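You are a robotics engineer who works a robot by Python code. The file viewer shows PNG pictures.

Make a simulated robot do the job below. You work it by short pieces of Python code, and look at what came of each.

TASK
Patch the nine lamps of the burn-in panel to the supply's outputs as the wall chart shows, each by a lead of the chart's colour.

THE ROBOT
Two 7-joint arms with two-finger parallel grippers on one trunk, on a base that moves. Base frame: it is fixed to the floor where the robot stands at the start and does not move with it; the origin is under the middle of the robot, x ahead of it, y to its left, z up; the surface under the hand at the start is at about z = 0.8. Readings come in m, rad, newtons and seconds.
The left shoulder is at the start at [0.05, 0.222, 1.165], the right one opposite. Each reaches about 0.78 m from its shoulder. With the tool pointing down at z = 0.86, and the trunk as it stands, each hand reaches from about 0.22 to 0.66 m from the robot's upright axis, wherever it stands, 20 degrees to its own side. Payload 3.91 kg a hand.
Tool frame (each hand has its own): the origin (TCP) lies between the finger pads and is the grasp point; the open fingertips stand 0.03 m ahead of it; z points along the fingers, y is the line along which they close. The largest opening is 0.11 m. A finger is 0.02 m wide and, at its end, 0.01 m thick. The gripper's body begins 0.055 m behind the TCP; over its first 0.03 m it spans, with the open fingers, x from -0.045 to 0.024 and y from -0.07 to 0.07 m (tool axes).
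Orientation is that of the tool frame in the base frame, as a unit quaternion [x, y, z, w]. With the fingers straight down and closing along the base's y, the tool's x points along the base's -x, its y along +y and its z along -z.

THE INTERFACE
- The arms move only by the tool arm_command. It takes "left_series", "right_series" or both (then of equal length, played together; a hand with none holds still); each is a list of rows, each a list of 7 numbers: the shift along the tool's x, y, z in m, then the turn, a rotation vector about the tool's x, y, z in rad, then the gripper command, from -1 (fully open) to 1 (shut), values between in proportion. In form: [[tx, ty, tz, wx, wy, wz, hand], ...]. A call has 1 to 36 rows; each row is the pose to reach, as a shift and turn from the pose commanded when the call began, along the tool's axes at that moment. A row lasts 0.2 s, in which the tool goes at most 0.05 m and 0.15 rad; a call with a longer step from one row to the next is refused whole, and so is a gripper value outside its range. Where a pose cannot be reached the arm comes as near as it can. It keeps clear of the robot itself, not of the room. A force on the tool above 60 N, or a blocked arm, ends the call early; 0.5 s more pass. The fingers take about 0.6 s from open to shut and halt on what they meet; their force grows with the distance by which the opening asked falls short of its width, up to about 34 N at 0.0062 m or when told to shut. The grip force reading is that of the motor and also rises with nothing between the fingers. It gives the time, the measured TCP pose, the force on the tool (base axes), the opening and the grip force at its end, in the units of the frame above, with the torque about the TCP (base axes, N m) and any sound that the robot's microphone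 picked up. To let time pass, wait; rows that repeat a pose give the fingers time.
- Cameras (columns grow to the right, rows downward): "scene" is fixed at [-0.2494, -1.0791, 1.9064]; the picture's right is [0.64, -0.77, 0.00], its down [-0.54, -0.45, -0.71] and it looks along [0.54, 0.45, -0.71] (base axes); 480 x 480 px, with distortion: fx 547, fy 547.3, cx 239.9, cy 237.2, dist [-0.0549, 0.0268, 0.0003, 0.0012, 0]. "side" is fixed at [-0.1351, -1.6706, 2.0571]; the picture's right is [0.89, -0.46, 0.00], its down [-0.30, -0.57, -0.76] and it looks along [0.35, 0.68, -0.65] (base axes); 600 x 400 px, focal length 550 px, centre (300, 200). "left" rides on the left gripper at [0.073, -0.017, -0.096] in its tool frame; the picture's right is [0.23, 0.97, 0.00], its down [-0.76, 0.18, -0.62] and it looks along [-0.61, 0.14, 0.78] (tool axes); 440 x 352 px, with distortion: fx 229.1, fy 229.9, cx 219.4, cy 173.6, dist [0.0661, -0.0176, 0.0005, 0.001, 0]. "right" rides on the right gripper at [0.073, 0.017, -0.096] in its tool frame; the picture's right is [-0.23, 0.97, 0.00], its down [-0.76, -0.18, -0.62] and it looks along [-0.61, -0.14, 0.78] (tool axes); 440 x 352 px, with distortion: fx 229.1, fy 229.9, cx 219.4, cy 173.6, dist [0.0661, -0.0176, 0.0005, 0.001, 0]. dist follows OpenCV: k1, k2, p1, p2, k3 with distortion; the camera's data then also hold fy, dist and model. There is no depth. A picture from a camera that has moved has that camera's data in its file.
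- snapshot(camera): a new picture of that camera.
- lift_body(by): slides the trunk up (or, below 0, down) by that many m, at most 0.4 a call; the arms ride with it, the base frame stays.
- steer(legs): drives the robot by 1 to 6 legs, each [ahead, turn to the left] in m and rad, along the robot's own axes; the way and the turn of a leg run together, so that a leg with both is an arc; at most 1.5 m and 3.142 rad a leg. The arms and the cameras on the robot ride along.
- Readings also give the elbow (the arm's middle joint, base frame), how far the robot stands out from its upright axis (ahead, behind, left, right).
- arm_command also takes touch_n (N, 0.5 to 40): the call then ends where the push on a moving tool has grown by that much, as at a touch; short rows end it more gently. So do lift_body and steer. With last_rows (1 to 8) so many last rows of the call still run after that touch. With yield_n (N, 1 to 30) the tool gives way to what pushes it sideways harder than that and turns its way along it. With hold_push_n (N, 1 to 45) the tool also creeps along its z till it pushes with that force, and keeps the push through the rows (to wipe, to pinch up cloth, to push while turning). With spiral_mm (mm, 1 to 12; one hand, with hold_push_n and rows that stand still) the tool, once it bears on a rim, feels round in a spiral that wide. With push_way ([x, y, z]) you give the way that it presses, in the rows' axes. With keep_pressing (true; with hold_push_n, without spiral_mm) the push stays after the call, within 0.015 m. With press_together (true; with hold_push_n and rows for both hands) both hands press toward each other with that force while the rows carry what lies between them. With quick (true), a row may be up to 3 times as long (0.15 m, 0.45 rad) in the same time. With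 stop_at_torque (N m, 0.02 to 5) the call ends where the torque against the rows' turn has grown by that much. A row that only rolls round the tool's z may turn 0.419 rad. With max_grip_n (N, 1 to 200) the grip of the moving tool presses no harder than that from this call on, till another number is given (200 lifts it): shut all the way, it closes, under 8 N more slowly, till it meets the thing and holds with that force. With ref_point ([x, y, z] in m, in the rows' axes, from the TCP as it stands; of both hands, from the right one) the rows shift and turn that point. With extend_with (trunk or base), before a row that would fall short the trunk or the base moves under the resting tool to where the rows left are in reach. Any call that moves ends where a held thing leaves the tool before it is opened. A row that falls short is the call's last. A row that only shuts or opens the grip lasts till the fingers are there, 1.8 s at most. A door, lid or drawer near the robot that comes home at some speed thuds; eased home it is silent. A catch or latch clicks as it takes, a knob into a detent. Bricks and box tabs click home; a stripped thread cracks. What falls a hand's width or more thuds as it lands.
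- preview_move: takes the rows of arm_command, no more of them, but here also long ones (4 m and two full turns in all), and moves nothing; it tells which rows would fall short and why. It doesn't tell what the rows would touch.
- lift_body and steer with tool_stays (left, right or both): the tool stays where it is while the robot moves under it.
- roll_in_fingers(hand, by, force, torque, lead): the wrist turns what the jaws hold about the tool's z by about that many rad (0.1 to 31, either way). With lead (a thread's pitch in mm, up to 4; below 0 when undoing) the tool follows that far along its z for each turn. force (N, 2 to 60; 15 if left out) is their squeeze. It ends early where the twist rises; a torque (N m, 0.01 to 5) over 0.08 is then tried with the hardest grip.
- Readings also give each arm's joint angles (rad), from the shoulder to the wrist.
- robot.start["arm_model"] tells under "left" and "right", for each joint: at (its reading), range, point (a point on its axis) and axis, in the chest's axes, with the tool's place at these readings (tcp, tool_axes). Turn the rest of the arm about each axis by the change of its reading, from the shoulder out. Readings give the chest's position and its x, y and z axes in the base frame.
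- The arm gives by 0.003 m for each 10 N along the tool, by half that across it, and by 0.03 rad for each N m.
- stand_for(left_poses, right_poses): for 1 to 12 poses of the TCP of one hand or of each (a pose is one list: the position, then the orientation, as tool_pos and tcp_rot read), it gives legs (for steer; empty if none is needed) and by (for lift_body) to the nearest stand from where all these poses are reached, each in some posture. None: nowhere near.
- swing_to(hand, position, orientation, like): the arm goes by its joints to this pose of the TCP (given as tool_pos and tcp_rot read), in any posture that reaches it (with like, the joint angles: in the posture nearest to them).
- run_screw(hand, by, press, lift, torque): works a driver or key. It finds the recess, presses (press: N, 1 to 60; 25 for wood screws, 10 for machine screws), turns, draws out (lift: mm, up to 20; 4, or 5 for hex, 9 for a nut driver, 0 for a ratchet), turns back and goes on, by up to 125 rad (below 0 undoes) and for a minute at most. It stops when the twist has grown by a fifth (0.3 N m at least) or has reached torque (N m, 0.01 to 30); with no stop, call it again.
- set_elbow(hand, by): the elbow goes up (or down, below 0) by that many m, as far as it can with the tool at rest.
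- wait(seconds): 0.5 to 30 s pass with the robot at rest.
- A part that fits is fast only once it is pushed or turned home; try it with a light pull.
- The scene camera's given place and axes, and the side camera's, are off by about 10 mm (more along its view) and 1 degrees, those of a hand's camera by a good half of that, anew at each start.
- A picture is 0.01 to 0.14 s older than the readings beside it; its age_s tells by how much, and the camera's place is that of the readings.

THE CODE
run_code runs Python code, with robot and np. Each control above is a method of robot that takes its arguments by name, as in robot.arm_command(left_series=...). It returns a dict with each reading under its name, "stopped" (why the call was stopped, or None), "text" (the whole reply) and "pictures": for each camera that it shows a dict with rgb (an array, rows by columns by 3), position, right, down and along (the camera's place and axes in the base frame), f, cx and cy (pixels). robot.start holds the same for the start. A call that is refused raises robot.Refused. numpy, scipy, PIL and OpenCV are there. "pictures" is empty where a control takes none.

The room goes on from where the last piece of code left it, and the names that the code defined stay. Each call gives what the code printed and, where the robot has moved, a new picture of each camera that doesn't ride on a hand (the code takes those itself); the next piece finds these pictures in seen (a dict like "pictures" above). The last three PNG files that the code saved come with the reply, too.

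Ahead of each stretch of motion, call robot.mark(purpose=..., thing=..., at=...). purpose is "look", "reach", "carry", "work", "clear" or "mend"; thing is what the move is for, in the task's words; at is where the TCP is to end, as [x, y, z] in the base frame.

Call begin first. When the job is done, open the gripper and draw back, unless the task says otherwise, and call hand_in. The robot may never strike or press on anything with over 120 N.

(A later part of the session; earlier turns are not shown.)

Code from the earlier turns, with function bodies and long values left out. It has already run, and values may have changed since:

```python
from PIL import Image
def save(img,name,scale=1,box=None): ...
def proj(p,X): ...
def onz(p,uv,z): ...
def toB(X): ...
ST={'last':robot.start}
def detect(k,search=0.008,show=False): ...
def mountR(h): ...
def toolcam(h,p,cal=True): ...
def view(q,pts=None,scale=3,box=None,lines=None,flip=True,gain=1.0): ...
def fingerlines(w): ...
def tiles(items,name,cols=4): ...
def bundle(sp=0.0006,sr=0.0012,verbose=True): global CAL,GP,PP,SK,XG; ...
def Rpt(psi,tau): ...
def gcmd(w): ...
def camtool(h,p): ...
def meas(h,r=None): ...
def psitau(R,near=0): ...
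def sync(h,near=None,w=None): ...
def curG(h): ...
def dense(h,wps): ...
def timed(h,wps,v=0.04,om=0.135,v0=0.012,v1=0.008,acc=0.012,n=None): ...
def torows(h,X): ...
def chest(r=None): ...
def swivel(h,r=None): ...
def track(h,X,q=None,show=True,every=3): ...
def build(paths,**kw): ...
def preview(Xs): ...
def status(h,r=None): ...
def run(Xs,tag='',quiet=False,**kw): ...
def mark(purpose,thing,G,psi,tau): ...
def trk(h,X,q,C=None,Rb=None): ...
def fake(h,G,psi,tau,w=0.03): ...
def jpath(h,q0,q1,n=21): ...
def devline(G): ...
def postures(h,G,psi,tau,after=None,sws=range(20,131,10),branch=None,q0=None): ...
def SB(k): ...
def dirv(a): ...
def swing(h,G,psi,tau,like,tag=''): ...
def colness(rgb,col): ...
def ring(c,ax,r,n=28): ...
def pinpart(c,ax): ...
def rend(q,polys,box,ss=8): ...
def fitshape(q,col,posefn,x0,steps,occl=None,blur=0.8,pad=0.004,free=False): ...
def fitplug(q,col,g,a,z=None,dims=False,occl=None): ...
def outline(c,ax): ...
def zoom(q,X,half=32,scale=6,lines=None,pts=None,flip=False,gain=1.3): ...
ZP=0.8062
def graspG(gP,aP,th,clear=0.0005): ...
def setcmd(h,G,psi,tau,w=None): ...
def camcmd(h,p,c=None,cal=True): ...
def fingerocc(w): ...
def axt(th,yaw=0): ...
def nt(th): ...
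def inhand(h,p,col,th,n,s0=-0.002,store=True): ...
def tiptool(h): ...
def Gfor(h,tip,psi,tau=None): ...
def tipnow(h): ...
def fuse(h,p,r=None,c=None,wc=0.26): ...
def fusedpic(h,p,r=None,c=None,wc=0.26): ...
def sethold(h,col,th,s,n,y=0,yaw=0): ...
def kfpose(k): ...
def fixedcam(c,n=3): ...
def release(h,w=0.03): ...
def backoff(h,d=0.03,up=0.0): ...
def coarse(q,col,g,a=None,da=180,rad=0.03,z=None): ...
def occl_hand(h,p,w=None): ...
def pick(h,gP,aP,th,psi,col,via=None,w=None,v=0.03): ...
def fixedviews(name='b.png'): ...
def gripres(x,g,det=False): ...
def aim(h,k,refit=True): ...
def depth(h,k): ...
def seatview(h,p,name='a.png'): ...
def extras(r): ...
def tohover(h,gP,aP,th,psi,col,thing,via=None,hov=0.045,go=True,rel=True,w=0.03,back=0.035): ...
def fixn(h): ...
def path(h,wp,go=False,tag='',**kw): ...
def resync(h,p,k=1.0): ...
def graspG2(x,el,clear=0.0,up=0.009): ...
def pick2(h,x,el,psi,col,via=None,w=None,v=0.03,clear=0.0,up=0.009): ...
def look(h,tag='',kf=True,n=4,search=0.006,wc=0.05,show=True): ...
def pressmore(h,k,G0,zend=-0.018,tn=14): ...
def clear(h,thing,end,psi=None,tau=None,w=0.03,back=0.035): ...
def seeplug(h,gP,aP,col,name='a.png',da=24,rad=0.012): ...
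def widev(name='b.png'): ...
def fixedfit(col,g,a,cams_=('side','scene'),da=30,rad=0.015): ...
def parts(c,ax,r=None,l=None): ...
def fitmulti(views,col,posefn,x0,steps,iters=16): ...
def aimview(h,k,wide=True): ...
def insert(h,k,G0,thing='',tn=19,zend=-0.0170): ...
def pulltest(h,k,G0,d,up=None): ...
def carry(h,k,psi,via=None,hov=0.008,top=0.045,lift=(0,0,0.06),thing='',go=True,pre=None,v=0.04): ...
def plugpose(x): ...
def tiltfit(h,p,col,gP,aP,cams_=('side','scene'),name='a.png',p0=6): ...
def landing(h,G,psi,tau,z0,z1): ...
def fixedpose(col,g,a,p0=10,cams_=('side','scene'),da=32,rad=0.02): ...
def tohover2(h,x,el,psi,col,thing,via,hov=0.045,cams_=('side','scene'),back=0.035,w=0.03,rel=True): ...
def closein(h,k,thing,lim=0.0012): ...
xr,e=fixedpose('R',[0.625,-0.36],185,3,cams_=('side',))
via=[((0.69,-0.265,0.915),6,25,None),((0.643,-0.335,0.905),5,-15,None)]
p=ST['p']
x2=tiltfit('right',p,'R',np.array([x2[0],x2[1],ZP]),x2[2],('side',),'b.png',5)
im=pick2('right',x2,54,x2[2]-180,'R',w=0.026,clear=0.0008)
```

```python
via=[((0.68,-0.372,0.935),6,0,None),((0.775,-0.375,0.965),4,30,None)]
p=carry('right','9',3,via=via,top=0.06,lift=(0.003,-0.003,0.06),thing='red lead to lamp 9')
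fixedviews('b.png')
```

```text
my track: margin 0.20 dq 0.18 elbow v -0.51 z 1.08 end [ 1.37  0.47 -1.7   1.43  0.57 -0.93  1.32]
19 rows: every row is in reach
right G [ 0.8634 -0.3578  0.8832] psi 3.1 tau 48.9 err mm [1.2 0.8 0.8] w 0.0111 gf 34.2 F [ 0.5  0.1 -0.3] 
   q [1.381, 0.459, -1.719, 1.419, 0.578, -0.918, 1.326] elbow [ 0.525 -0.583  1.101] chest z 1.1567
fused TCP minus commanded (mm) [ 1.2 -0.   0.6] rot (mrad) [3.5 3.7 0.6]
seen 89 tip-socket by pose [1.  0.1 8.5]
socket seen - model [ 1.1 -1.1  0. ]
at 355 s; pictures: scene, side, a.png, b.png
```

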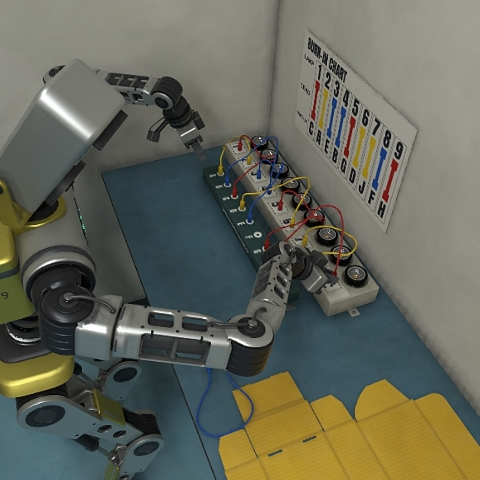

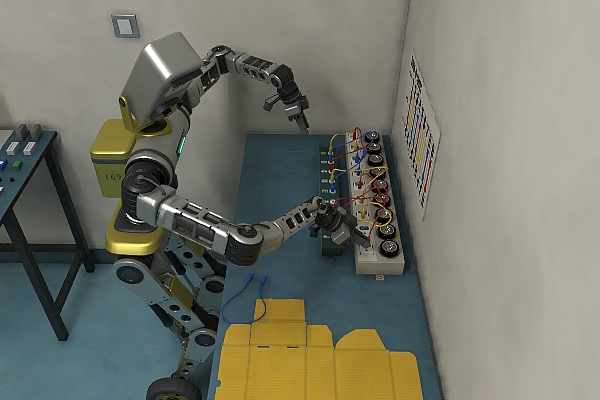

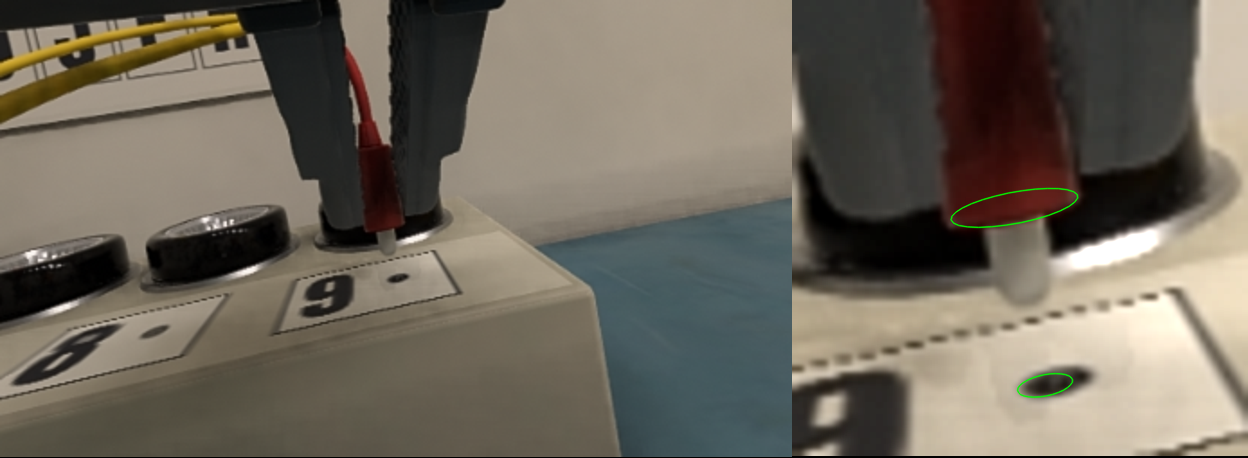

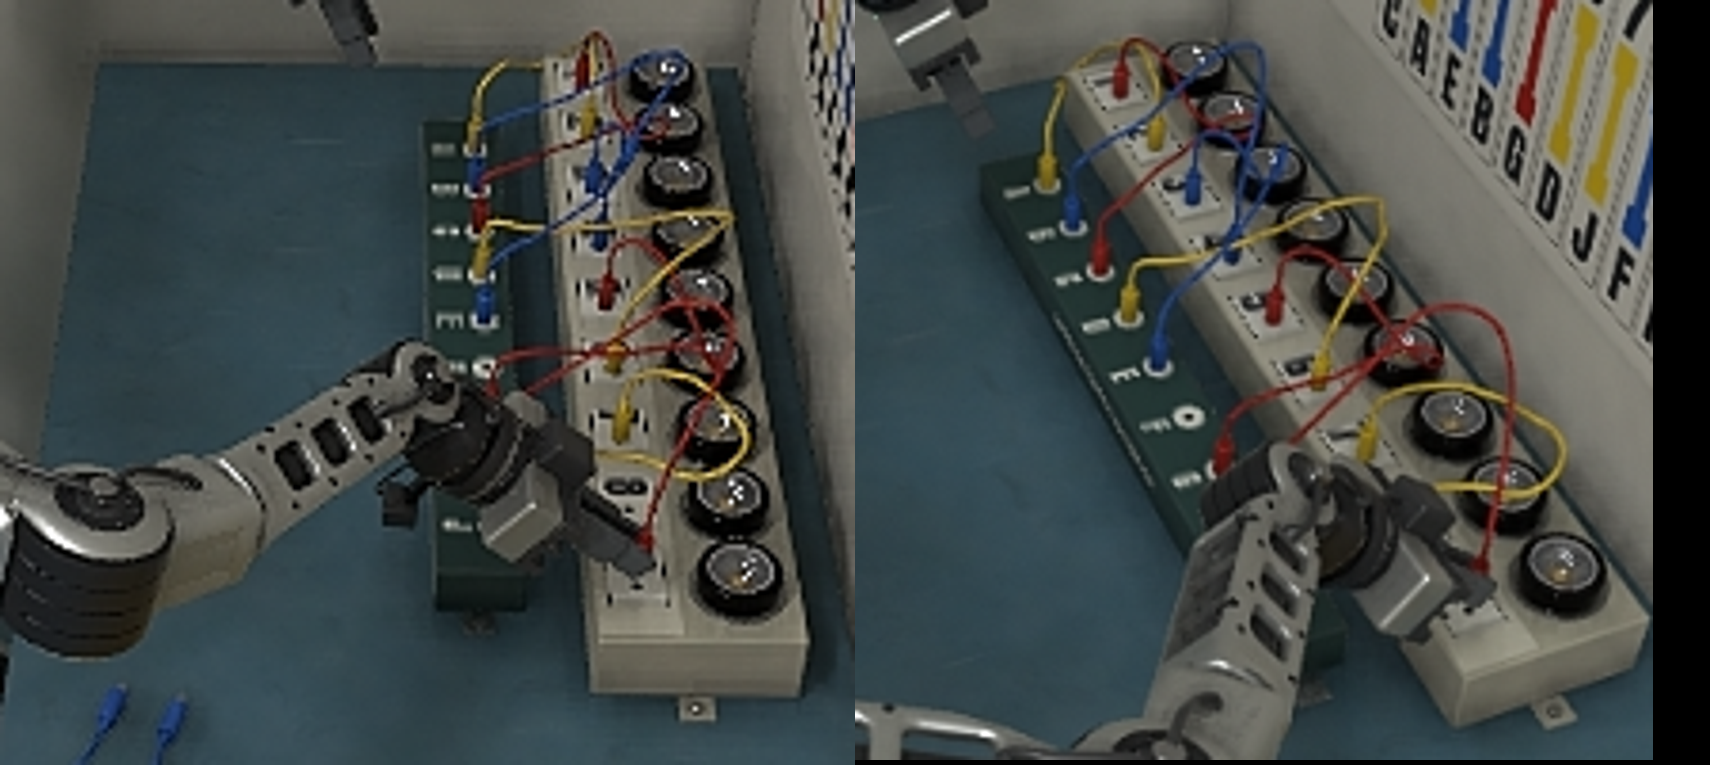

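```python
G0=closein('right','9','red lead to lamp 9',lim=0.0013)
if G0 is not None: ok=insert('right','9',G0,'red lead into lamp 9',tn=17); print(ok)
```

```text
frame offset [ 0.6 -0.3 -0.3  0.3  0.5  0. ]
to socket mm [-0.7 -1.1 -8.3]
fused TCP minus commanded (mm) [ 0.8 -0.8  0.4] rot (mrad) [3.3 1.6 1.2]
seen 89 tip-socket by pose [ 0.1 -1.3  3.6]
socket seen - model [-0.2 -0.8  0. ]
left to go [-0.1  0.7 -3.6]
  >> heard : snap
depth 9.5 F [-0.6 -2.5 12.1] w 0.0111 tip-socket [ 0.1 -0.6 -9.5]
after pull: depth 8.9 F [ 4.2  0.5 -0.3] tip-socket [-0.   0.4 -8.9]
after pull: depth 9.1 F [ 1.6  0.5 -4.5] tip-socket [ 0.4 -0.9 -9.1]
HOLDS
True
at 361 s; pictures: scene, side, c.png, a.png
```

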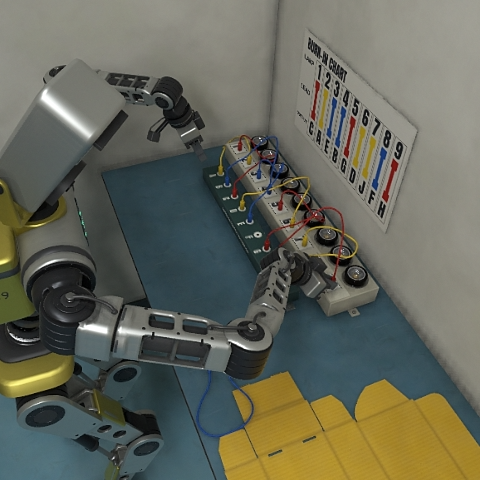

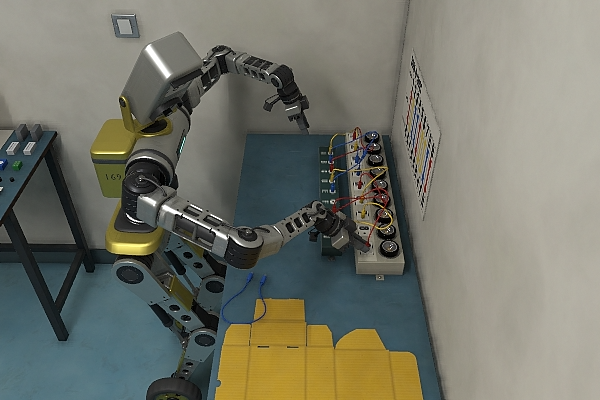

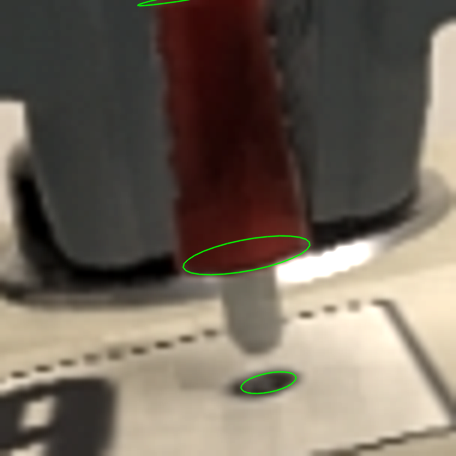

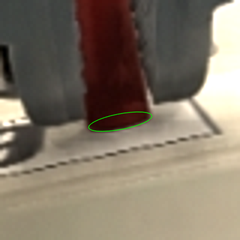

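```python
for psi in (5,15,25):
    print('right F',psi); _=postures('right',SB('F')+[-0.003,0,0.02],psi,46,sws=range(75,136,15),branch='n')
print('right B2b'); _=postures('right',graspG2(np.array([0.552,-0.4423,76,0]),46),-104,-44,sws=range(45,136,15),branch='n')
for (u,v,hd) in [(0.60,-0.33,230),(0.62,-0.31,215),(0.63,-0.28,205)]:
    print('2nd plug',u,v,hd); G=graspG2(np.array([u,v,hd,3]),52)
    print(' right'); _=postures('right',G,hd-180,-38,sws=range(75,136,15),branch='n')
    print(' left'); _=postures('left',G,hd+180,-38,sws=range(60,106,15),branch='n')
for psi in (320,335,350):
    print('left 8',psi); _=postures('left',SB('8')+[-0.003,0,0.02],psi,46,sws=range(75,121,15),branch='n')
```

```text
right F 5
n75    [ 1.18 -0.15 -1.58  1.2   0.4  -1.29  1.42] m 0.25 E [ 0.53 -0.41  1.05] | swing dq 0.6 dev 0.02 zmin 0.86 Ev -0.41
n90    [ 1.33 -0.16 -1.77  1.2   0.57 -1.22  1.56] m 0.24 E [ 0.54 -0.4   1.08] | swing dq 0.6 dev 0.02 zmin 0.86 Ev -0.40
n105   [ 1.47 -0.21 -1.97  1.2   0.73 -1.13  1.69] m 0.20 E [ 0.54 -0.39  1.12] | swing dq 0.7 dev 0.02 zmin 0.86 Ev -0.39
n120   [ 1.6  -0.27 -2.15  1.2   0.89 -1.02  1.81] m 0.13 E [ 0.54 -0.38  1.15] | swing dq 0.7 dev 0.01 zmin 0.85 Ev -0.38
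right F 15
n75    [ 1.18 -0.06 -1.56  1.29  0.42 -1.17  1.28] m 0.35 E [ 0.53 -0.44  1.04] | swing dq 0.5 dev 0.01 zmin 0.86 Ev -0.44
n90    [ 1.33 -0.07 -1.77  1.29  0.56 -1.09  1.43] m 0.33 E [ 0.54 -0.43  1.08] | swing dq 0.5 dev 0.01 zmin 0.86 Ev -0.43
n105   [ 1.48 -0.11 -1.96  1.29  0.7  -1.    1.58] m 0.29 E [ 0.55 -0.42  1.12] | swing dq 0.6 dev 0.01 zmin 0.86 Ev -0.42
n120   [ 1.62 -0.19 -2.15  1.29  0.82 -0.89  1.72] m 0.21 E [ 0.55 -0.4   1.16] | swing dq 0.6 dev 0.01 zmin 0.86 Ev -0.40
n135   [ 1.74 -0.28 -2.34  1.29  0.94 -0.77  1.86] m 0.12 E [ 0.54 -0.37  1.19] | swing dq 0.7 dev 0.01 zmin 0.86 Ev -0.37
right F 25
n75    [ 1.17  0.02 -1.55  1.34  0.48 -1.04  1.1 ] m 0.43 E [ 0.53 -0.46  1.04] | swing dq 0.4 dev 0.01 zmin 0.86 Ev -0.46
n90    [ 1.33  0.01 -1.76  1.34  0.59 -0.95  1.27] m 0.41 E [ 0.55 -0.46  1.08] | swing dq 0.4 dev 0.01 zmin 0.86 Ev -0.46
n105   [ 1.49 -0.03 -1.96  1.34  0.69 -0.85  1.44] m 0.37 E [ 0.55 -0.44  1.12] | swing dq 0.5 dev 0.01 zmin 0.86 Ev -0.44
n120   [ 1.63 -0.11 -2.16  1.34  0.77 -0.74  1.61] m 0.29 E [ 0.55 -0.42  1.16] | swing dq 0.6 dev 0.02 zmin 0.86 Ev -0.42
n135   [ 1.75 -0.21 -2.35  1.34  0.84 -0.62  1.79] m 0.19 E [ 0.54 -0.4   1.2 ] | swing dq 0.7 dev 0.02 zmin 0.86 Ev -0.40
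right B2b
n45    [-0.16  0.63  0.03  2.03  1.32 -1.42  2.08] m 0.48 E [ 0.24 -0.64  0.92] | swing dq 1.7 dev 0.10 zmin 0.79 Ev -0.59
n60    [-0.15  0.85 -0.13  2.03  1.44 -1.19  2.12] m 0.48 E [ 0.25 -0.69  0.96] | swing dq 1.6 dev 0.09 zmin 0.77 Ev -0.59
n75    [-0.06  1.06 -0.34  2.03  1.56 -0.97  2.14] m 0.48 E [ 0.26 -0.73  1.01] | swing dq 1.4 dev 0.08 zmin 0.76 Ev -0.59
n90    [ 0.23  1.25 -0.75  2.03  1.71 -0.74  2.12] m 0.48 E [ 0.29 -0.75  1.06] | swing dq 1.2 dev 0.07 zmin 0.76 Ev -0.59
n105   [ 0.99  1.34 -1.64  2.03  1.92 -0.53  2.03] m 0.48 E [ 0.33 -0.75  1.11] | swing dq 1.4 dev 0.06 zmin 0.77 Ev -0.59
n120   [ 1.7   1.23 -2.46  2.03  2.31 -0.33  1.75] m 0.11 E [ 0.37 -0.75  1.16] | swing dq 1.8 dev 0.06 zmin 0.78 Ev -0.59
2nd plug 0.6 -0.33 230
 right
n90    [ 1.28  0.03 -1.74  1.08  1.53 -1.93  0.22] m 0.08 E [ 0.54 -0.46  1.07] | swing dq 1.1 dev 0.05 zmin 0.78 Ev -0.46
n105   [ 1.4  -0.01 -1.97  1.08  1.75 -1.79  0.21] m 0.22 E [ 0.55 -0.45  1.1 ] | swing dq 1.2 dev 0.06 zmin 0.78 Ev -0.45
n120   [ 1.52 -0.07 -2.19  1.08  1.97 -1.66  0.17] m 0.33 E [ 0.55 -0.44  1.13] | swing dq 1.4 dev 0.06 zmin 0.78 Ev -0.44
n135   [ 1.62 -0.16 -2.41  1.08  2.19 -1.54  0.11] m 0.16 E [ 0.55 -0.41  1.16] | swing dq 1.6 dev 0.06 zmin 0.77 Ev -0.41
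 left
n60    [ 0.97  0.16 -1.24  1.23  1.59 -1.39  1.79] m 0.57 E [0.51 0.   0.99] | swing dq 1.1 dev 0.06 zmin 0.81 Ev 0.25
n75    [ 1.12  0.2  -1.48  1.23  1.81 -1.24  1.77] m 0.60 E [0.53 0.01 1.03] | swing dq 1.1 dev 0.05 zmin 0.81 Ev 0.25
n90    [ 1.27  0.19 -1.72  1.23  2.04 -1.09  1.71] m 0.59 E [0.55 0.01 1.07] | swing dq 1.1 dev 0.05 zmin 0.81 Ev 0.25
n105   [ 1.42  0.15 -1.96  1.23  2.31 -0.97  1.61] m 0.55 E [ 0.56 -0.    1.1 ] | swing dq 1.1 dev 0.03 zmin 0.81 Ev 0.25
2nd plug 0.62 -0.31 215
 right
n90    [ 1.27 -0.07 -1.72  0.78  1.62 -1.91  0.27] m 0.09 E [ 0.54 -0.43  1.07] | swing dq 1.1 dev 0.06 zmin 0.78 Ev -0.43
n105   [ 1.37 -0.09 -1.95  0.78  1.85 -1.81  0.26] m 0.19 E [ 0.54 -0.43  1.09] | swing dq 1.3 dev 0.07 zmin 0.77 Ev -0.43
n120   [ 1.45 -0.14 -2.18  0.78  2.09 -1.72  0.22] m 0.26 E [ 0.55 -0.41  1.11] | swing dq 1.5 dev 0.07 zmin 0.77 Ev -0.41
n135   [ 1.53 -0.21 -2.41  0.78  2.32 -1.64  0.16] m 0.15 E [ 0.55 -0.4   1.13] | swing dq 1.8 dev 0.08 zmin 0.76 Ev -0.40
 left
n60    [ 1.04  0.04 -1.22  0.93  1.62 -1.59  1.42] m 0.42 E [ 0.52 -0.03  1.01] | swing dq 1.2 dev 0.07 zmin 0.81 Ev 0.25
n75    [ 1.16  0.07 -1.46  0.93  1.85 -1.47  1.4 ] m 0.47 E [ 0.54 -0.03  1.04] | swing dq 1.2 dev 0.06 zmin 0.81 Ev 0.25
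n90    [ 1.27  0.07 -1.7   0.93  2.09 -1.36  1.35] m 0.47 E [ 0.55 -0.03  1.07] | swing dq 1.2 dev 0.05 zmin 0.81 Ev 0.25
n105   [ 1.39  0.04 -1.94  0.93  2.35 -1.27  1.28] m 0.44 E [ 0.55 -0.03  1.09] | swing dq 1.2 dev 0.04 zmin 0.81 Ev 0.25
2nd plug 0.63 -0.28 205
 right
n90    [ 1.26 -0.22 -1.71  0.47  1.67 -1.91  0.28] m 0.10 E [ 0.53 -0.39  1.07] | swing dq 1.1 dev 0.07 zmin 0.78 Ev -0.39
n105   [ 1.32 -0.24 -1.96  0.47  1.92 -1.85  0.26] m 0.16 E [ 0.53 -0.38  1.08] | swing dq 1.4 dev 0.08 zmin 0.77 Ev -0.38
n120   [ 1.37 -0.27 -2.2   0.47  2.17 -1.8   0.23] m 0.13 E [ 0.53 -0.38  1.09] | swing dq 1.6 dev 0.10 zmin 0.75 Ev -0.38
n135   [ 1.42 -0.31 -2.44  0.47  2.42 -1.75  0.19] m 0.09 E [ 0.53 -0.37  1.1 ] | swing dq 1.9 dev 0.11 zmin 0.74 Ev -0.37
 left
n60    [ 1.08  0.   -1.2   0.79  1.58 -1.73  1.18] m 0.28 E [ 0.53 -0.04  1.02] | swing dq 1.3 dev 0.08 zmin 0.81 Ev 0.25
n75    [ 1.17  0.03 -1.44  0.79  1.82 -1.62  1.17] m 0.38 E [ 0.54 -0.04  1.04] | swing dq 1.2 dev 0.06 zmin 0.81 Ev 0.25
n90    [ 1.27  0.03 -1.69  0.79  2.06 -1.53  1.13] m 0.43 E [ 0.55 -0.04  1.07] | swing dq 1.2 dev 0.05 zmin 0.81 Ev 0.25
n105   [ 1.37  0.01 -1.93  0.79  2.31 -1.45  1.07] m 0.41 E [ 0.55 -0.04  1.09] | swing dq 1.3 dev 0.04 zmin 0.81 Ev 0.25
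left 8 320
n75    [ 1.21  0.24 -1.39  1.13  1.02 -0.71  0.27] m 0.64 E [0.54 0.02 1.06] | swing dq 1.0 dev 0.06 zmin 0.88 Ev 0.25
n90    [ 1.35  0.25 -1.65  1.13  1.15 -0.59  0.38] m 0.65 E [0.55 0.03 1.09] | swing dq 1.0 dev 0.05 zmin 0.88 Ev 0.25
n105   [ 1.49  0.22 -1.9   1.13  1.29 -0.45  0.48] m 0.62 E [0.56 0.02 1.13] | swing dq 1.0 dev 0.04 zmin 0.88 Ev 0.25
n120   [ 1.61  0.16 -2.15  1.13  1.44 -0.32  0.56] m 0.41 E [0.56 0.   1.16] | swing dq 1.1 dev 0.03 zmin 0.88 Ev 0.25
left 8 335
n75    [ 1.21  0.19 -1.42  1.18  0.69 -0.85  0.76] m 0.60 E [0.54 0.01 1.05] | swing dq 1.1 dev 0.07 zmin 0.88 Ev 0.25
n90    [ 1.35  0.2  -1.67  1.18  0.8  -0.75  0.91] m 0.60 E [0.55 0.01 1.09] | swing dq 1.1 dev 0.06 zmin 0.88 Ev 0.25
n105   [ 1.5   0.17 -1.91  1.18  0.9  -0.64  1.07] m 0.57 E [0.56 0.   1.13] | swing dq 1.1 dev 0.06 zmin 0.88 Ev 0.25
n120   [ 1.63  0.1  -2.15  1.18  0.98 -0.52  1.23] m 0.41 E [ 0.56 -0.01  1.16] | swing dq 1.2 dev 0.05 zmin 0.88 Ev 0.25
left 8 350
n75    [ 1.22  0.1  -1.45  1.14  0.52 -1.04  1.1 ] m 0.50 E [ 0.54 -0.02  1.06] | swing dq 1.2 dev 0.07 zmin 0.88 Ev 0.25
n90    [ 1.36  0.1  -1.69  1.14  0.66 -0.96  1.24] m 0.50 E [ 0.55 -0.02  1.09] | swing dq 1.2 dev 0.07 zmin 0.88 Ev 0.25
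n105   [ 1.49  0.07 -1.92  1.14  0.8  -0.86  1.37] m 0.47 E [ 0.56 -0.03  1.13] | swing dq 1.2 dev 0.06 zmin 0.88 Ev 0.25
n120   [ 1.62  0.   -2.15  1.14  0.93 -0.75  1.5 ] m 0.41 E [ 0.56 -0.04  1.16] | swing dq 1.3 dev 0.05 zmin 0.88 Ev 0.25
at 361 s; pictures: none, as the robot has not moved
```

```python
xb=np.array([0.552,-0.4423,76.2,0.])
via=[((0.755,-0.38,0.95),-12,32,None),((0.615,-0.43,0.925),-72,-18,None)]
x2=tohover2('right',xb,46,-103.8,'B','plug of the last blue lead',via,cams_=('scene',))
print(x2); fixedviews('c.png')
```

```text
my track: margin 0.32 dq 0.16 elbow v -0.59 z 1.09 end [ 1.1   1.41 -1.61  2.12  1.91 -0.62  2.13]
25 rows: every row is in reach
right G [ 0.5518 -0.4396  0.8538] psi -103.9 tau -43.9 err mm [-0.7  1.   1.9] w 0.0304 gf 0.1 F [ 0.2  1.1 -0.1] 
   q [0.86, 1.41, -1.34, 2.136, 1.868, -0.661, 2.166] elbow [ 0.309 -0.759  1.115] chest z 1.1542
fused TCP minus commanded (mm) [-0.5  0.3  1.7] rot (mrad) [-0.3  1.3 -2.1]
u 0.5527 v -0.4423 heading 79.4 pitch 52.3 shifts [-2.7 10.7] [0.171 0.504]
[ 0.5527 -0.4423 79.397  52.2982]
at 368 s; pictures: scene, side, b.png, c.png
```

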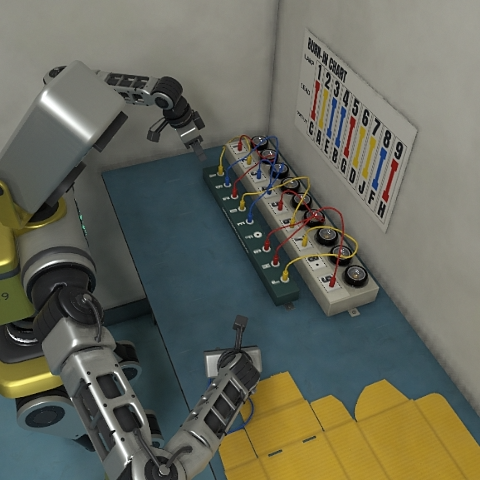

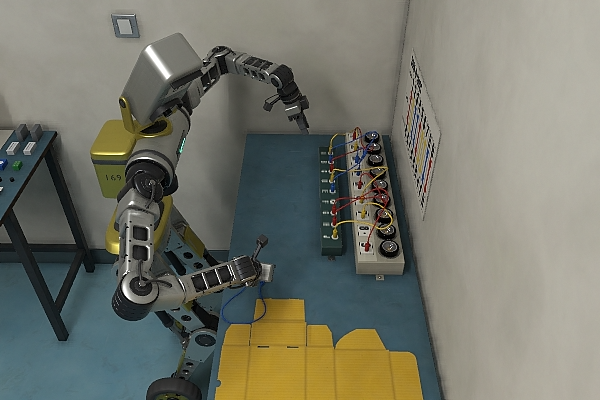

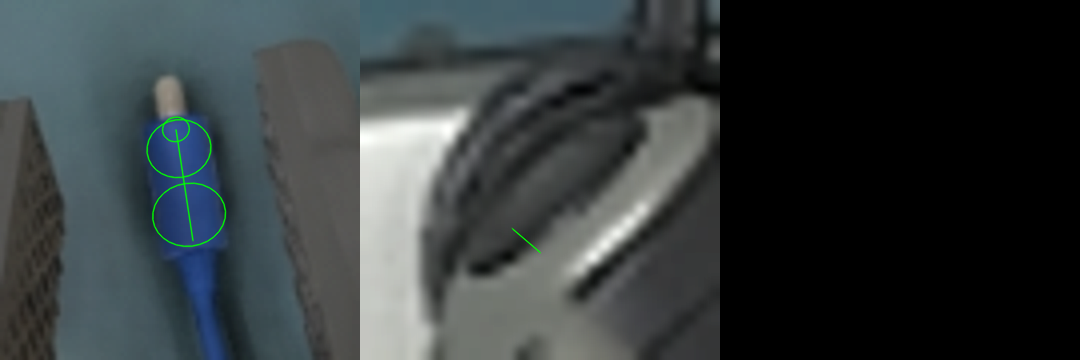

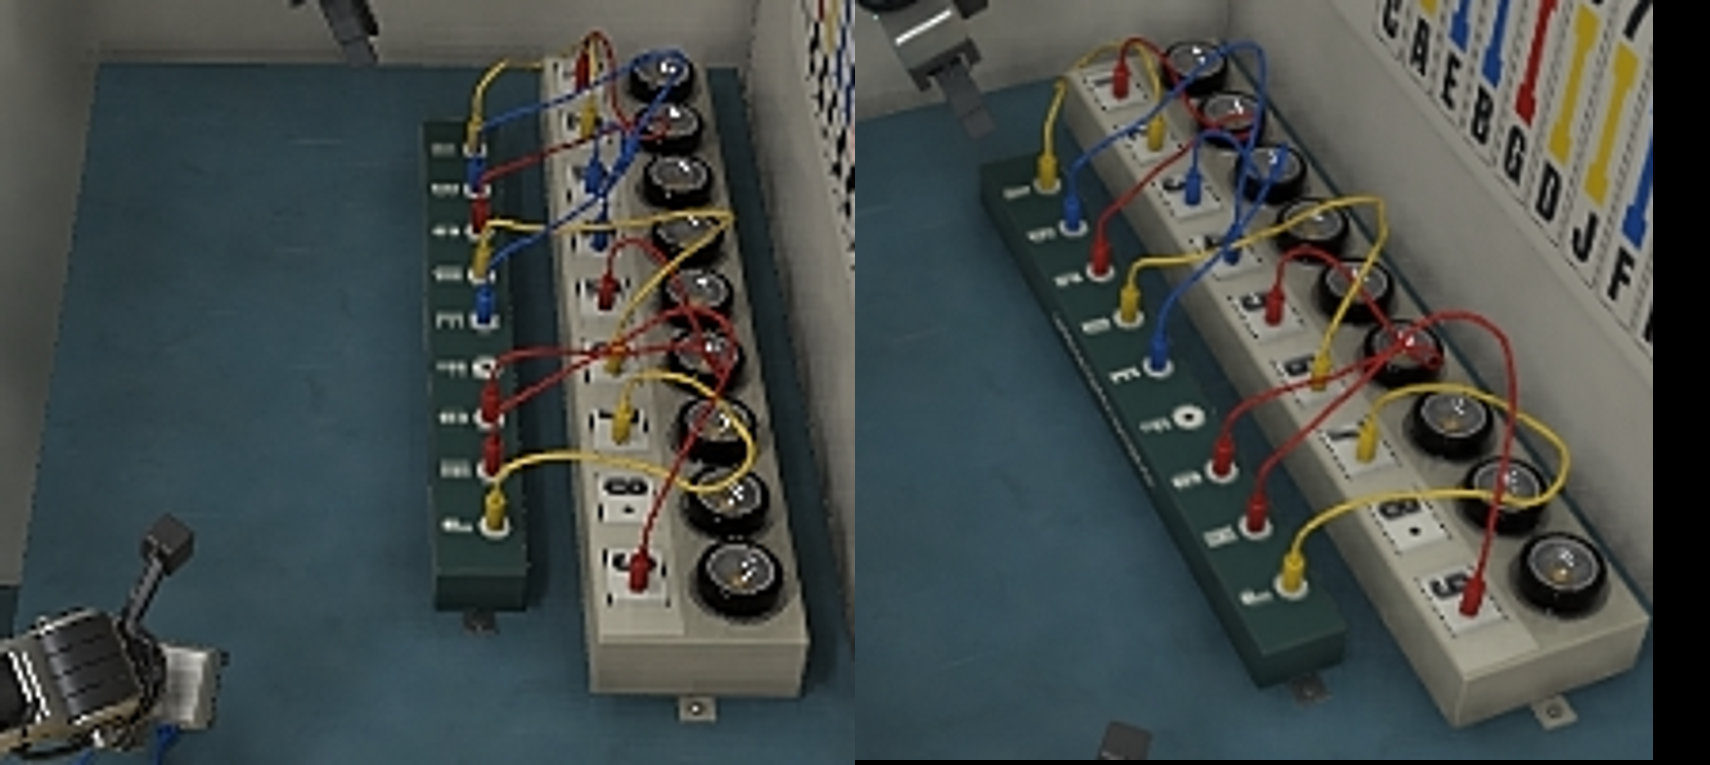

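```python
g,a,e=seeplug('right',np.array([0.552,-0.4423,ZP]),77,'B'); print(g,a,e)
```

```text
fused TCP minus commanded (mm) [-0.5  0.3  1.7] rot (mrad) [-0.3  1.3 -2.1]
plug [ 0.552  -0.4418  0.8062] heading 76.0 err 0.090 moved mm [-0.   0.5  0. ]
[ 0.552  -0.4418  0.8062] 75.9617743130209 0.09023864
at 368 s; pictures: a.png
```

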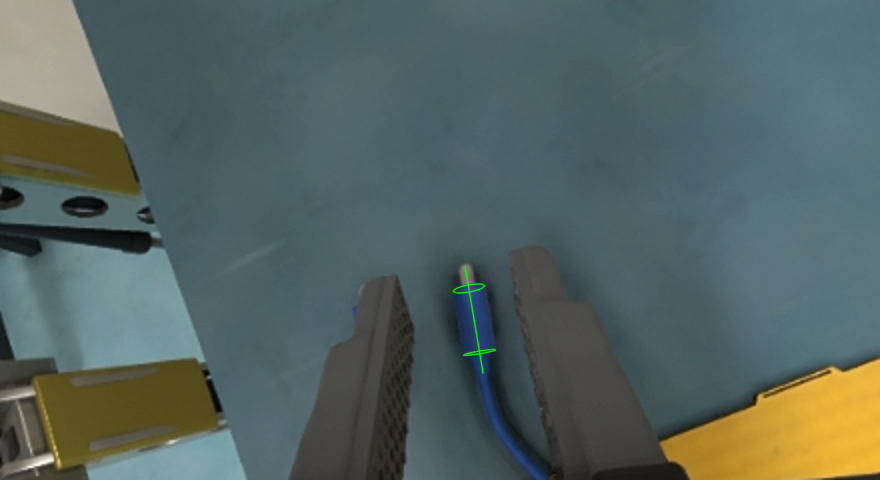

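```python
xr=np.array([g[0],g[1],a,0.])
im=pick2('right',xr,46,a-180,'B',w=0.026,clear=0.0004)
if im is not None: save(im,'a.png') if not isinstance(im,Image.Image) else im.save('a.png')
```

```text
7 rows: every row is in reach
right G [ 0.5528 -0.4401  0.8086] psi -104.2 tau -44.2 err mm [ 0.3 -0.1  1.2] w 0.0116 gf 34.1 F [0.7 0.  0.4] 
   q [0.775, 1.34, -1.379, 2.04, 1.857, -0.578, 2.077] elbow [ 0.32  -0.751  1.098] chest z 1.1542
fused TCP minus commanded (mm) [ 0.6 -0.7  1.2] rot (mrad) [ 2.1  0.5 -4.2]
in hand: s -1.3 y 0.2 mm yaw 1.0  err 0.215  n -2.1
Fz 0.8  theta 46.0  n -2.1  s expected -1.3
at 370 s; pictures: scene, side, a.png
```

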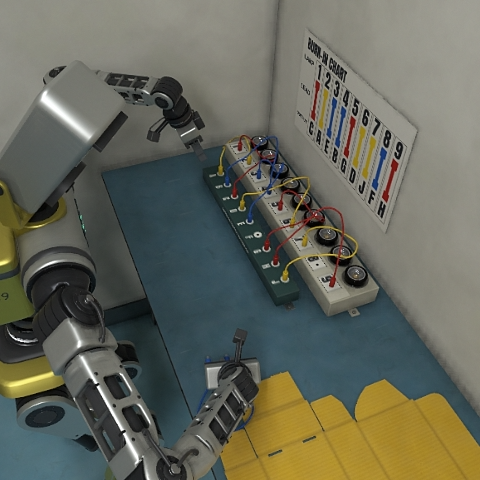

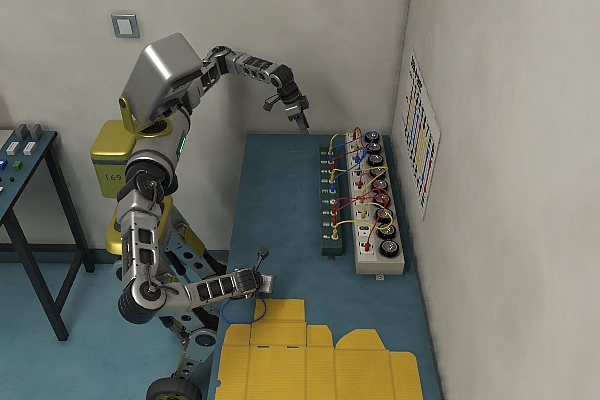

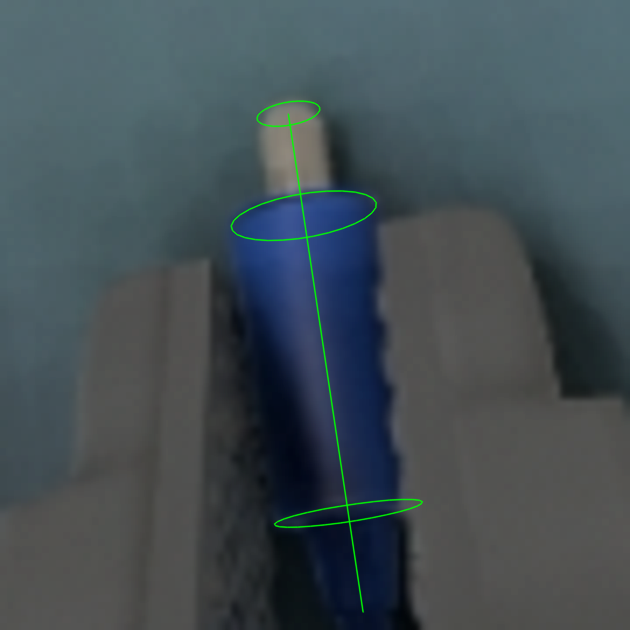

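```python
via=[((0.60,-0.30,0.915),-58,-5,None),((0.672,-0.16,0.925),-5,28,None)]
p=carry('right','F',14,via=via,top=0.05,lift=(0.005,0.02,0.06),thing='blue lead to output F')
fixedviews('b.png')
```

```text
my track: margin 0.29 dq 0.24 elbow v -0.42 z 1.10 end [ 1.5  -0.11 -1.95  1.3   0.72 -1.02  1.58]
27 rows: every row is in reach
right G [ 0.7666 -0.1194  0.8683] psi 14.0 tau 46.2 err mm [-0.7  0.8 -0. ] w 0.0116 gf 34.5 F [ 0.2 -0.6 -1.3] 
   q [1.45, -0.103, -1.895, 1.292, 0.672, -1.052, 1.541] elbow [ 0.548 -0.423  1.117] chest z 1.1572
fused TCP minus commanded (mm) [-0.1  0.1  0.2] rot (mrad) [ 0.7 -2.9 -1.3]
seen F tip-socket by pose [0.  0.1 8.2]
socket seen - model [-0.1  0.3  0. ]
at 376 s; pictures: scene, side, a.png, b.png
```

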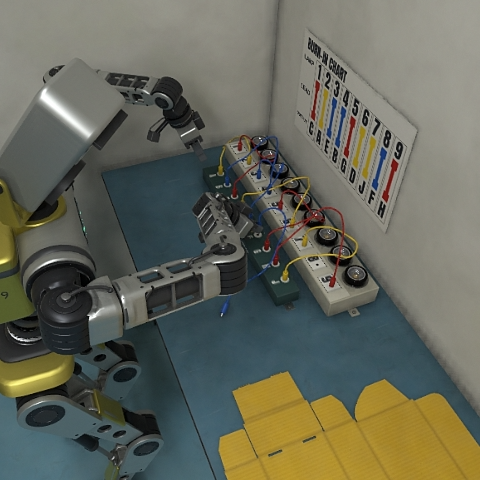

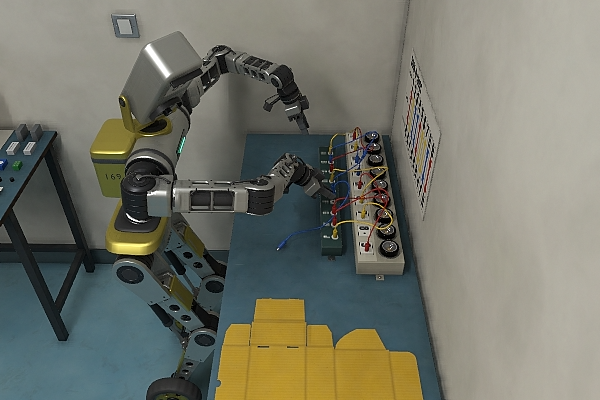

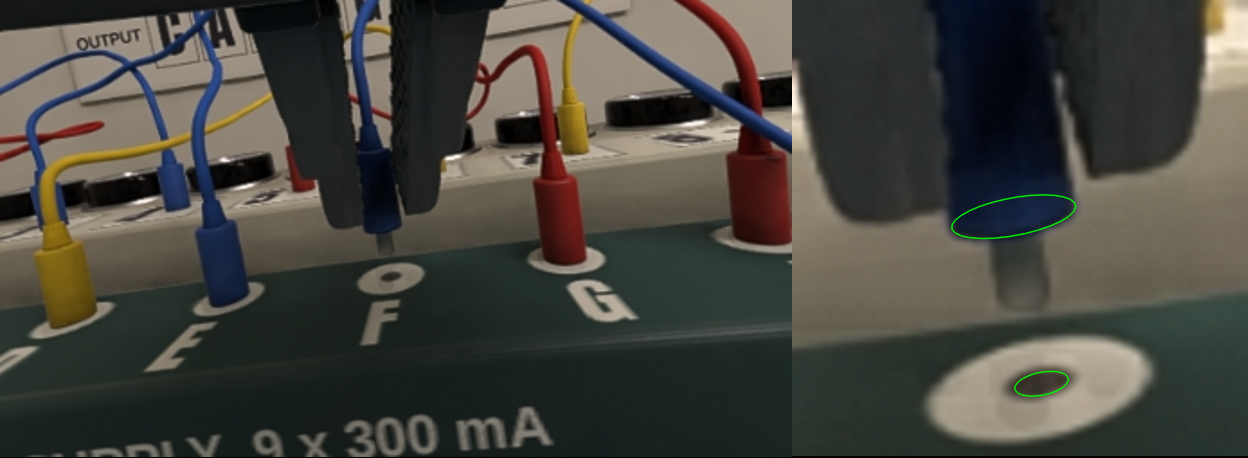

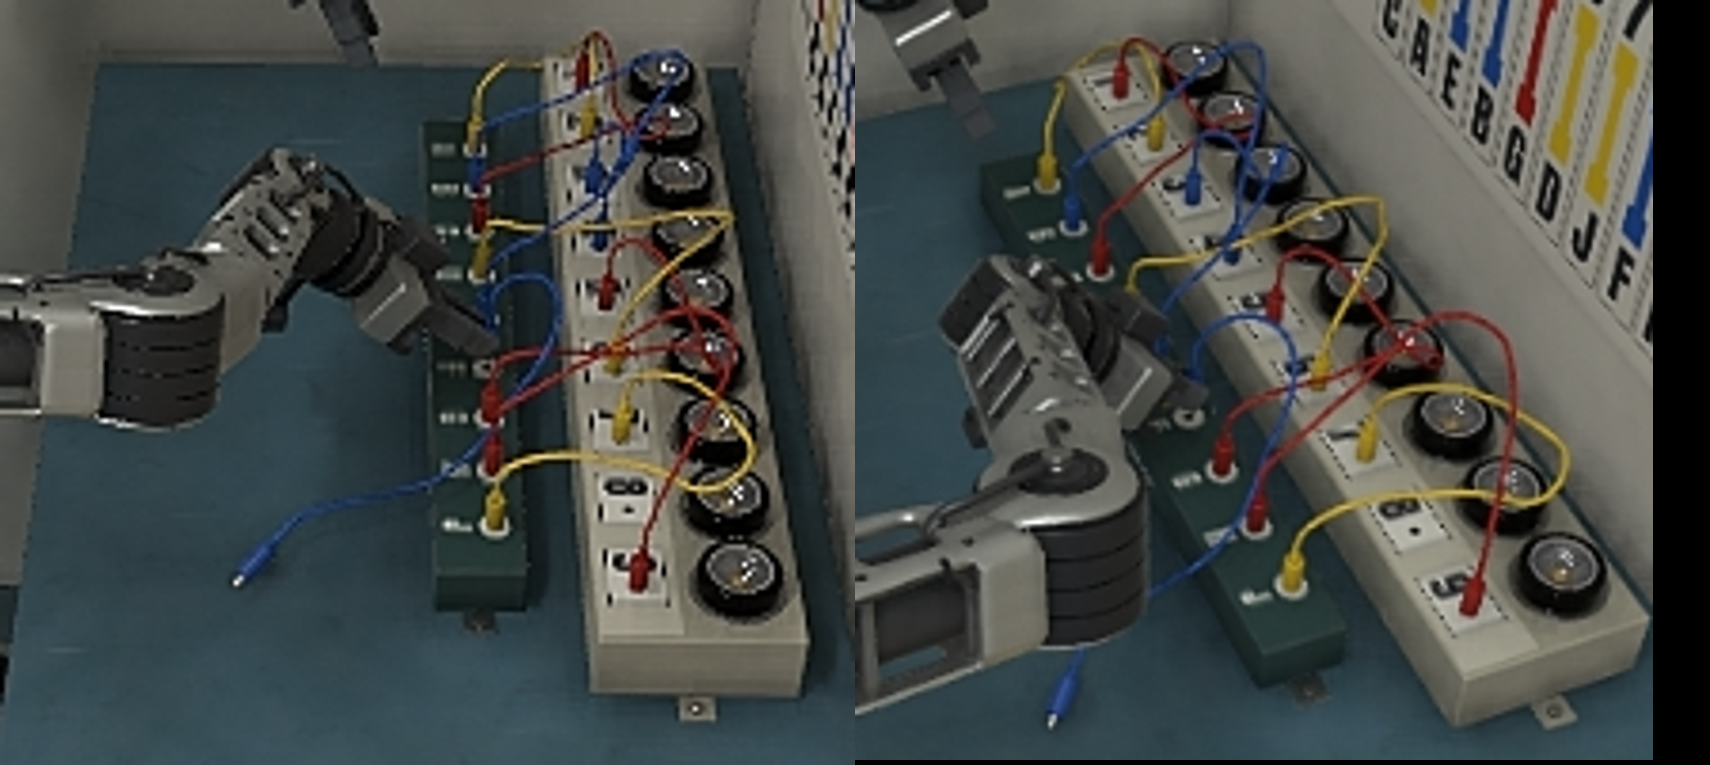

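```python
G0=closein('right','F','blue lead to output F',lim=0.0013)
if G0 is not None: ok=insert('right','F',G0,'blue lead into output F',tn=17); print(ok)
if G0 is not None and ok: xb,e=fixedpose('B',[0.605,-0.305],228,3)
```

```text
frame offset [-0.3  0.   0.  -0.  -0.2 -0.1]
to socket mm [-0.1  0.1 -8.3]
  >> heard : snap
depth 8.3 F [-3.7 -2.1 15.1] w 0.0116 tip-socket [ 0.6  0.3 -8.3]
after pull: depth 8.1 F [ 0.3  1.  -2.1] tip-socket [ 0.1 -0.2 -8.1]
HOLDS
True
coarse [ 0.604  -0.289   0.8062] 232.0 0.21 fit [  0.605   -0.2889 232.0117  -7.133 ] [0.127 0.151]
at 380 s; pictures: scene, side, a.png
```

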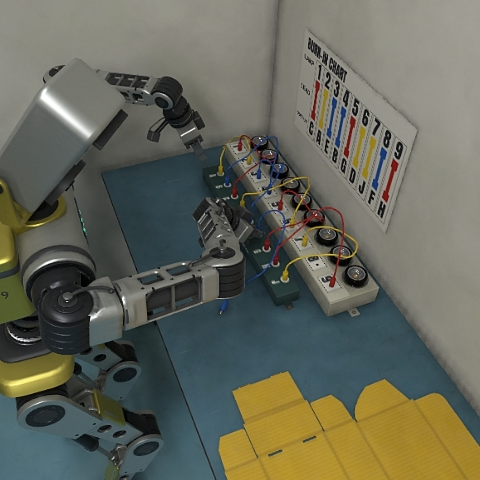

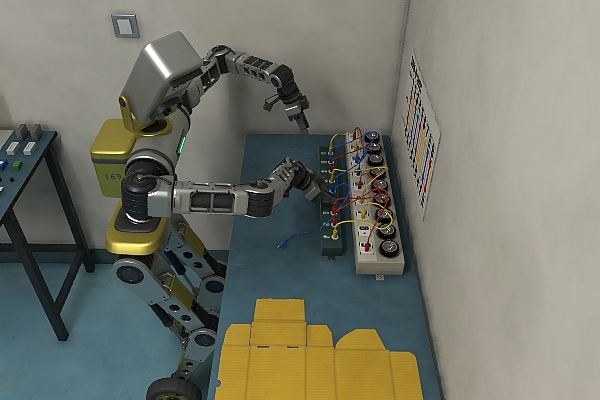

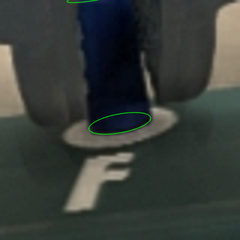

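```python
fs,fc=fixedcam('side',4),fixedcam('scene',4)
def tri_curve(ps,pc):
    ps=np.array(ps,float); pc=np.array(pc,float)
    t=np.linspace(0,len(pc)-1,400); pcd=np.stack([np.interp(t,np.arange(len(pc)),pc[:,i]) for i in (0,1)],1)
    out=[]
    for uv in ps:
        zs=np.arange(0.85,1.05,0.0005); P=np.array([onz(fs,uv,z)[0] for z in zs]); w=proj(fc,P)
        D=np.linalg.norm(w[:,None]-pcd[None],axis=2); i=np.unravel_index(D.argmin(),D.shape)[0]
        print(toB(P[i]).round(3),'%.2f'%D.min())
S=lambda L:[((x+0.5)/4.5+225-0.5,(y+0.5)/4.5+120-0.5) for x,y in L]; C_=lambda L:[((x-855+0.5)/3.8+170-0.5,(y+0.5)/3.8+125-0.5) for x,y in L]
print('yellow'); tri_curve(S([(503,472),(520,461),(560,457),(600,458),(640,468),(680,485),(705,490)]),C_([(1297,545),(1310,522),(1330,509),(1350,502),(1400,495),(1450,493),(1500,497),(1530,502),(1555,490)]))
print('red 9'); tri_curve(S([(643,540),(655,505),(675,468),(700,428),(725,385),(737,350)]),C_([(1478,580),(1488,555),(1498,510),(1508,460),(1514,410),(1510,355),(1490,325),(1460,315)]))
print('red H'); tri_curve(S([(500,412),(530,390),(570,370),(620,342),(670,316)]),C_([(1257,490),(1268,465),(1300,437),(1340,400),(1380,358),(1420,325),(1460,315)]))
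xb[3]=0
for el in (46,50):
    G=graspG2(xb,el); print('right',el); _=postures('right',G,xb[2]-180,el-90,sws=range(90,136,10),branch='n')
print('hover'); _=postures('right',G+[0,0,0.045],xb[2]-180,el-90,sws=range(90,136,10),branch='n')
print(ST['last']['right_joint angles'])
```

```text
yellow
[ 0.773 -0.29   0.892] 0.02
[ 0.785 -0.285  0.899] 0.04
[ 0.812 -0.284  0.902] 0.06
[ 0.836 -0.31   0.925] 0.01
[ 0.863 -0.314  0.921] 0.05
[ 0.894 -0.295  0.888] 0.01
[ 0.901 -0.349  0.934] 0.05
red 9
[ 0.862 -0.364  0.903] 0.02
[ 0.868 -0.358  0.929] 0.03
[ 0.881 -0.341  0.947] 0.08
[ 0.898 -0.317  0.96 ] 0.10
[ 0.917 -0.283  0.969] 0.13
[ 0.928 -0.253  0.974] 0.05
red H
[ 0.773 -0.232  0.896] 0.03
[ 0.792 -0.235  0.919] 0.06
[ 0.82  -0.226  0.931] 0.07
[ 0.854 -0.215  0.947] 0.07
[ 0.887 -0.211  0.968] 0.06
right 46
n100   [ 1.29 -0.27 -1.93  0.66  1.65 -1.95  0.05] m 0.05 E [ 0.53 -0.38  1.07] | swing dq 1.5 dev 0.06 zmin 0.79 Ev -0.38
n110   [ 1.34 -0.29 -2.08  0.66  1.81 -1.9   0.04] m 0.11 E [ 0.53 -0.37  1.08] | swing dq 1.5 dev 0.07 zmin 0.78 Ev -0.37
n120   [ 1.39 -0.32 -2.23  0.66  1.97 -1.84  0.02] m 0.08 E [ 0.53 -0.36  1.1 ] | swing dq 1.5 dev 0.07 zmin 0.78 Ev -0.36
right 50
n90    [ 1.26 -0.17 -1.76  0.81  1.51 -1.96  0.12] m 0.05 E [ 0.53 -0.4   1.07] | swing dq 1.4 dev 0.06 zmin 0.79 Ev -0.40
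n100   [ 1.32 -0.19 -1.91  0.81  1.67 -1.89  0.12] m 0.12 E [ 0.54 -0.4   1.08] | swing dq 1.4 dev 0.06 zmin 0.79 Ev -0.40
n110   [ 1.38 -0.22 -2.06  0.81  1.83 -1.82  0.1 ] m 0.18 E [ 0.54 -0.39  1.1 ] | swing dq 1.4 dev 0.06 zmin 0.78 Ev -0.39
n120   [ 1.44 -0.26 -2.21  0.81  1.98 -1.75  0.08] m 0.15 E [ 0.54 -0.38  1.11] | swing dq 1.5 dev 0.06 zmin 0.78 Ev -0.38
n130   [ 1.5  -0.3  -2.35  0.81  2.14 -1.69  0.05] m 0.10 E [ 0.54 -0.37  1.12] | swing dq 1.5 dev 0.06 zmin 0.78 Ev -0.37
hover
n100   [ 1.41 -0.14 -1.86  0.94  1.73 -1.95  0.18] m 0.06 E [ 0.54 -0.41  1.11] | swing dq 1.4 dev 0.06 zmin 0.81 Ev -0.41
n110   [ 1.49 -0.17 -2.01  0.94  1.87 -1.87  0.16] m 0.14 E [ 0.55 -0.4   1.13] | swing dq 1.4 dev 0.06 zmin 0.81 Ev -0.40
n120   [ 1.56 -0.21 -2.15  0.94  2.02 -1.8   0.13] m 0.19 E [ 0.55 -0.4   1.14] | swing dq 1.4 dev 0.06 zmin 0.81 Ev -0.40
n130   [ 1.62 -0.25 -2.29  0.94  2.17 -1.73  0.09] m 0.15 E [ 0.54 -0.38  1.16] | swing dq 1.5 dev 0.06 zmin 0.80 Ev -0.38
[1.408, -0.112, -1.902, 1.258, 0.637, -1.035, 1.545]
at 380 s; pictures: none, as the robot has not moved
```

```python
via=[((0.69,-0.16,0.915),20,25,None),((0.628,-0.25,0.90),42,-18,None)]
x2=tohover2('right',xb,50,52,'B','other plug of the last blue lead',via,cams_=('side',),hov=0.04)
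print(x2)
if x2 is not None: g,a,e=seeplug('right',np.array([x2[0],x2[1],ZP]),x2[2],'B'); fixedviews('c.png')
```

```text
my track: margin 0.12 dq 0.19 elbow v -0.41 z 1.10 end [ 1.46 -0.17 -1.99  0.92  1.84 -1.88  0.16]
18 rows: every row is in reach
right G [ 0.6049 -0.2898  0.8459] psi 51.9 tau -40.0 err mm [ 0.8  0.1 -0.5] w 0.0295 gf 0.1 F [-0.8 -0.1 -0.6] 
   q [1.471, -0.171, -2.002, 0.922, 1.861, -1.871, 0.155] elbow [ 0.546 -0.402  1.122] chest z 1.1587
fused TCP minus commanded (mm) [ 1.4 -0.4 -0.8] rot (mrad) [ 4.   1.4 -2.6]
u 0.6031 v -0.2904 heading 227.6 pitch 0.7 shifts [ 2.4 -2.4] [0.077 0.151]
[  0.6031  -0.2904 227.553    0.6854]
fused TCP minus commanded (mm) [ 1.4 -0.4 -0.8] rot (mrad) [ 4.   1.4 -2.6]
plug [ 0.6031 -0.2904  0.8062] heading 227.5 err 0.084 moved mm [-0. -0.  0.]
at 385 s; pictures: scene, side, b.png, a.png, c.png
```

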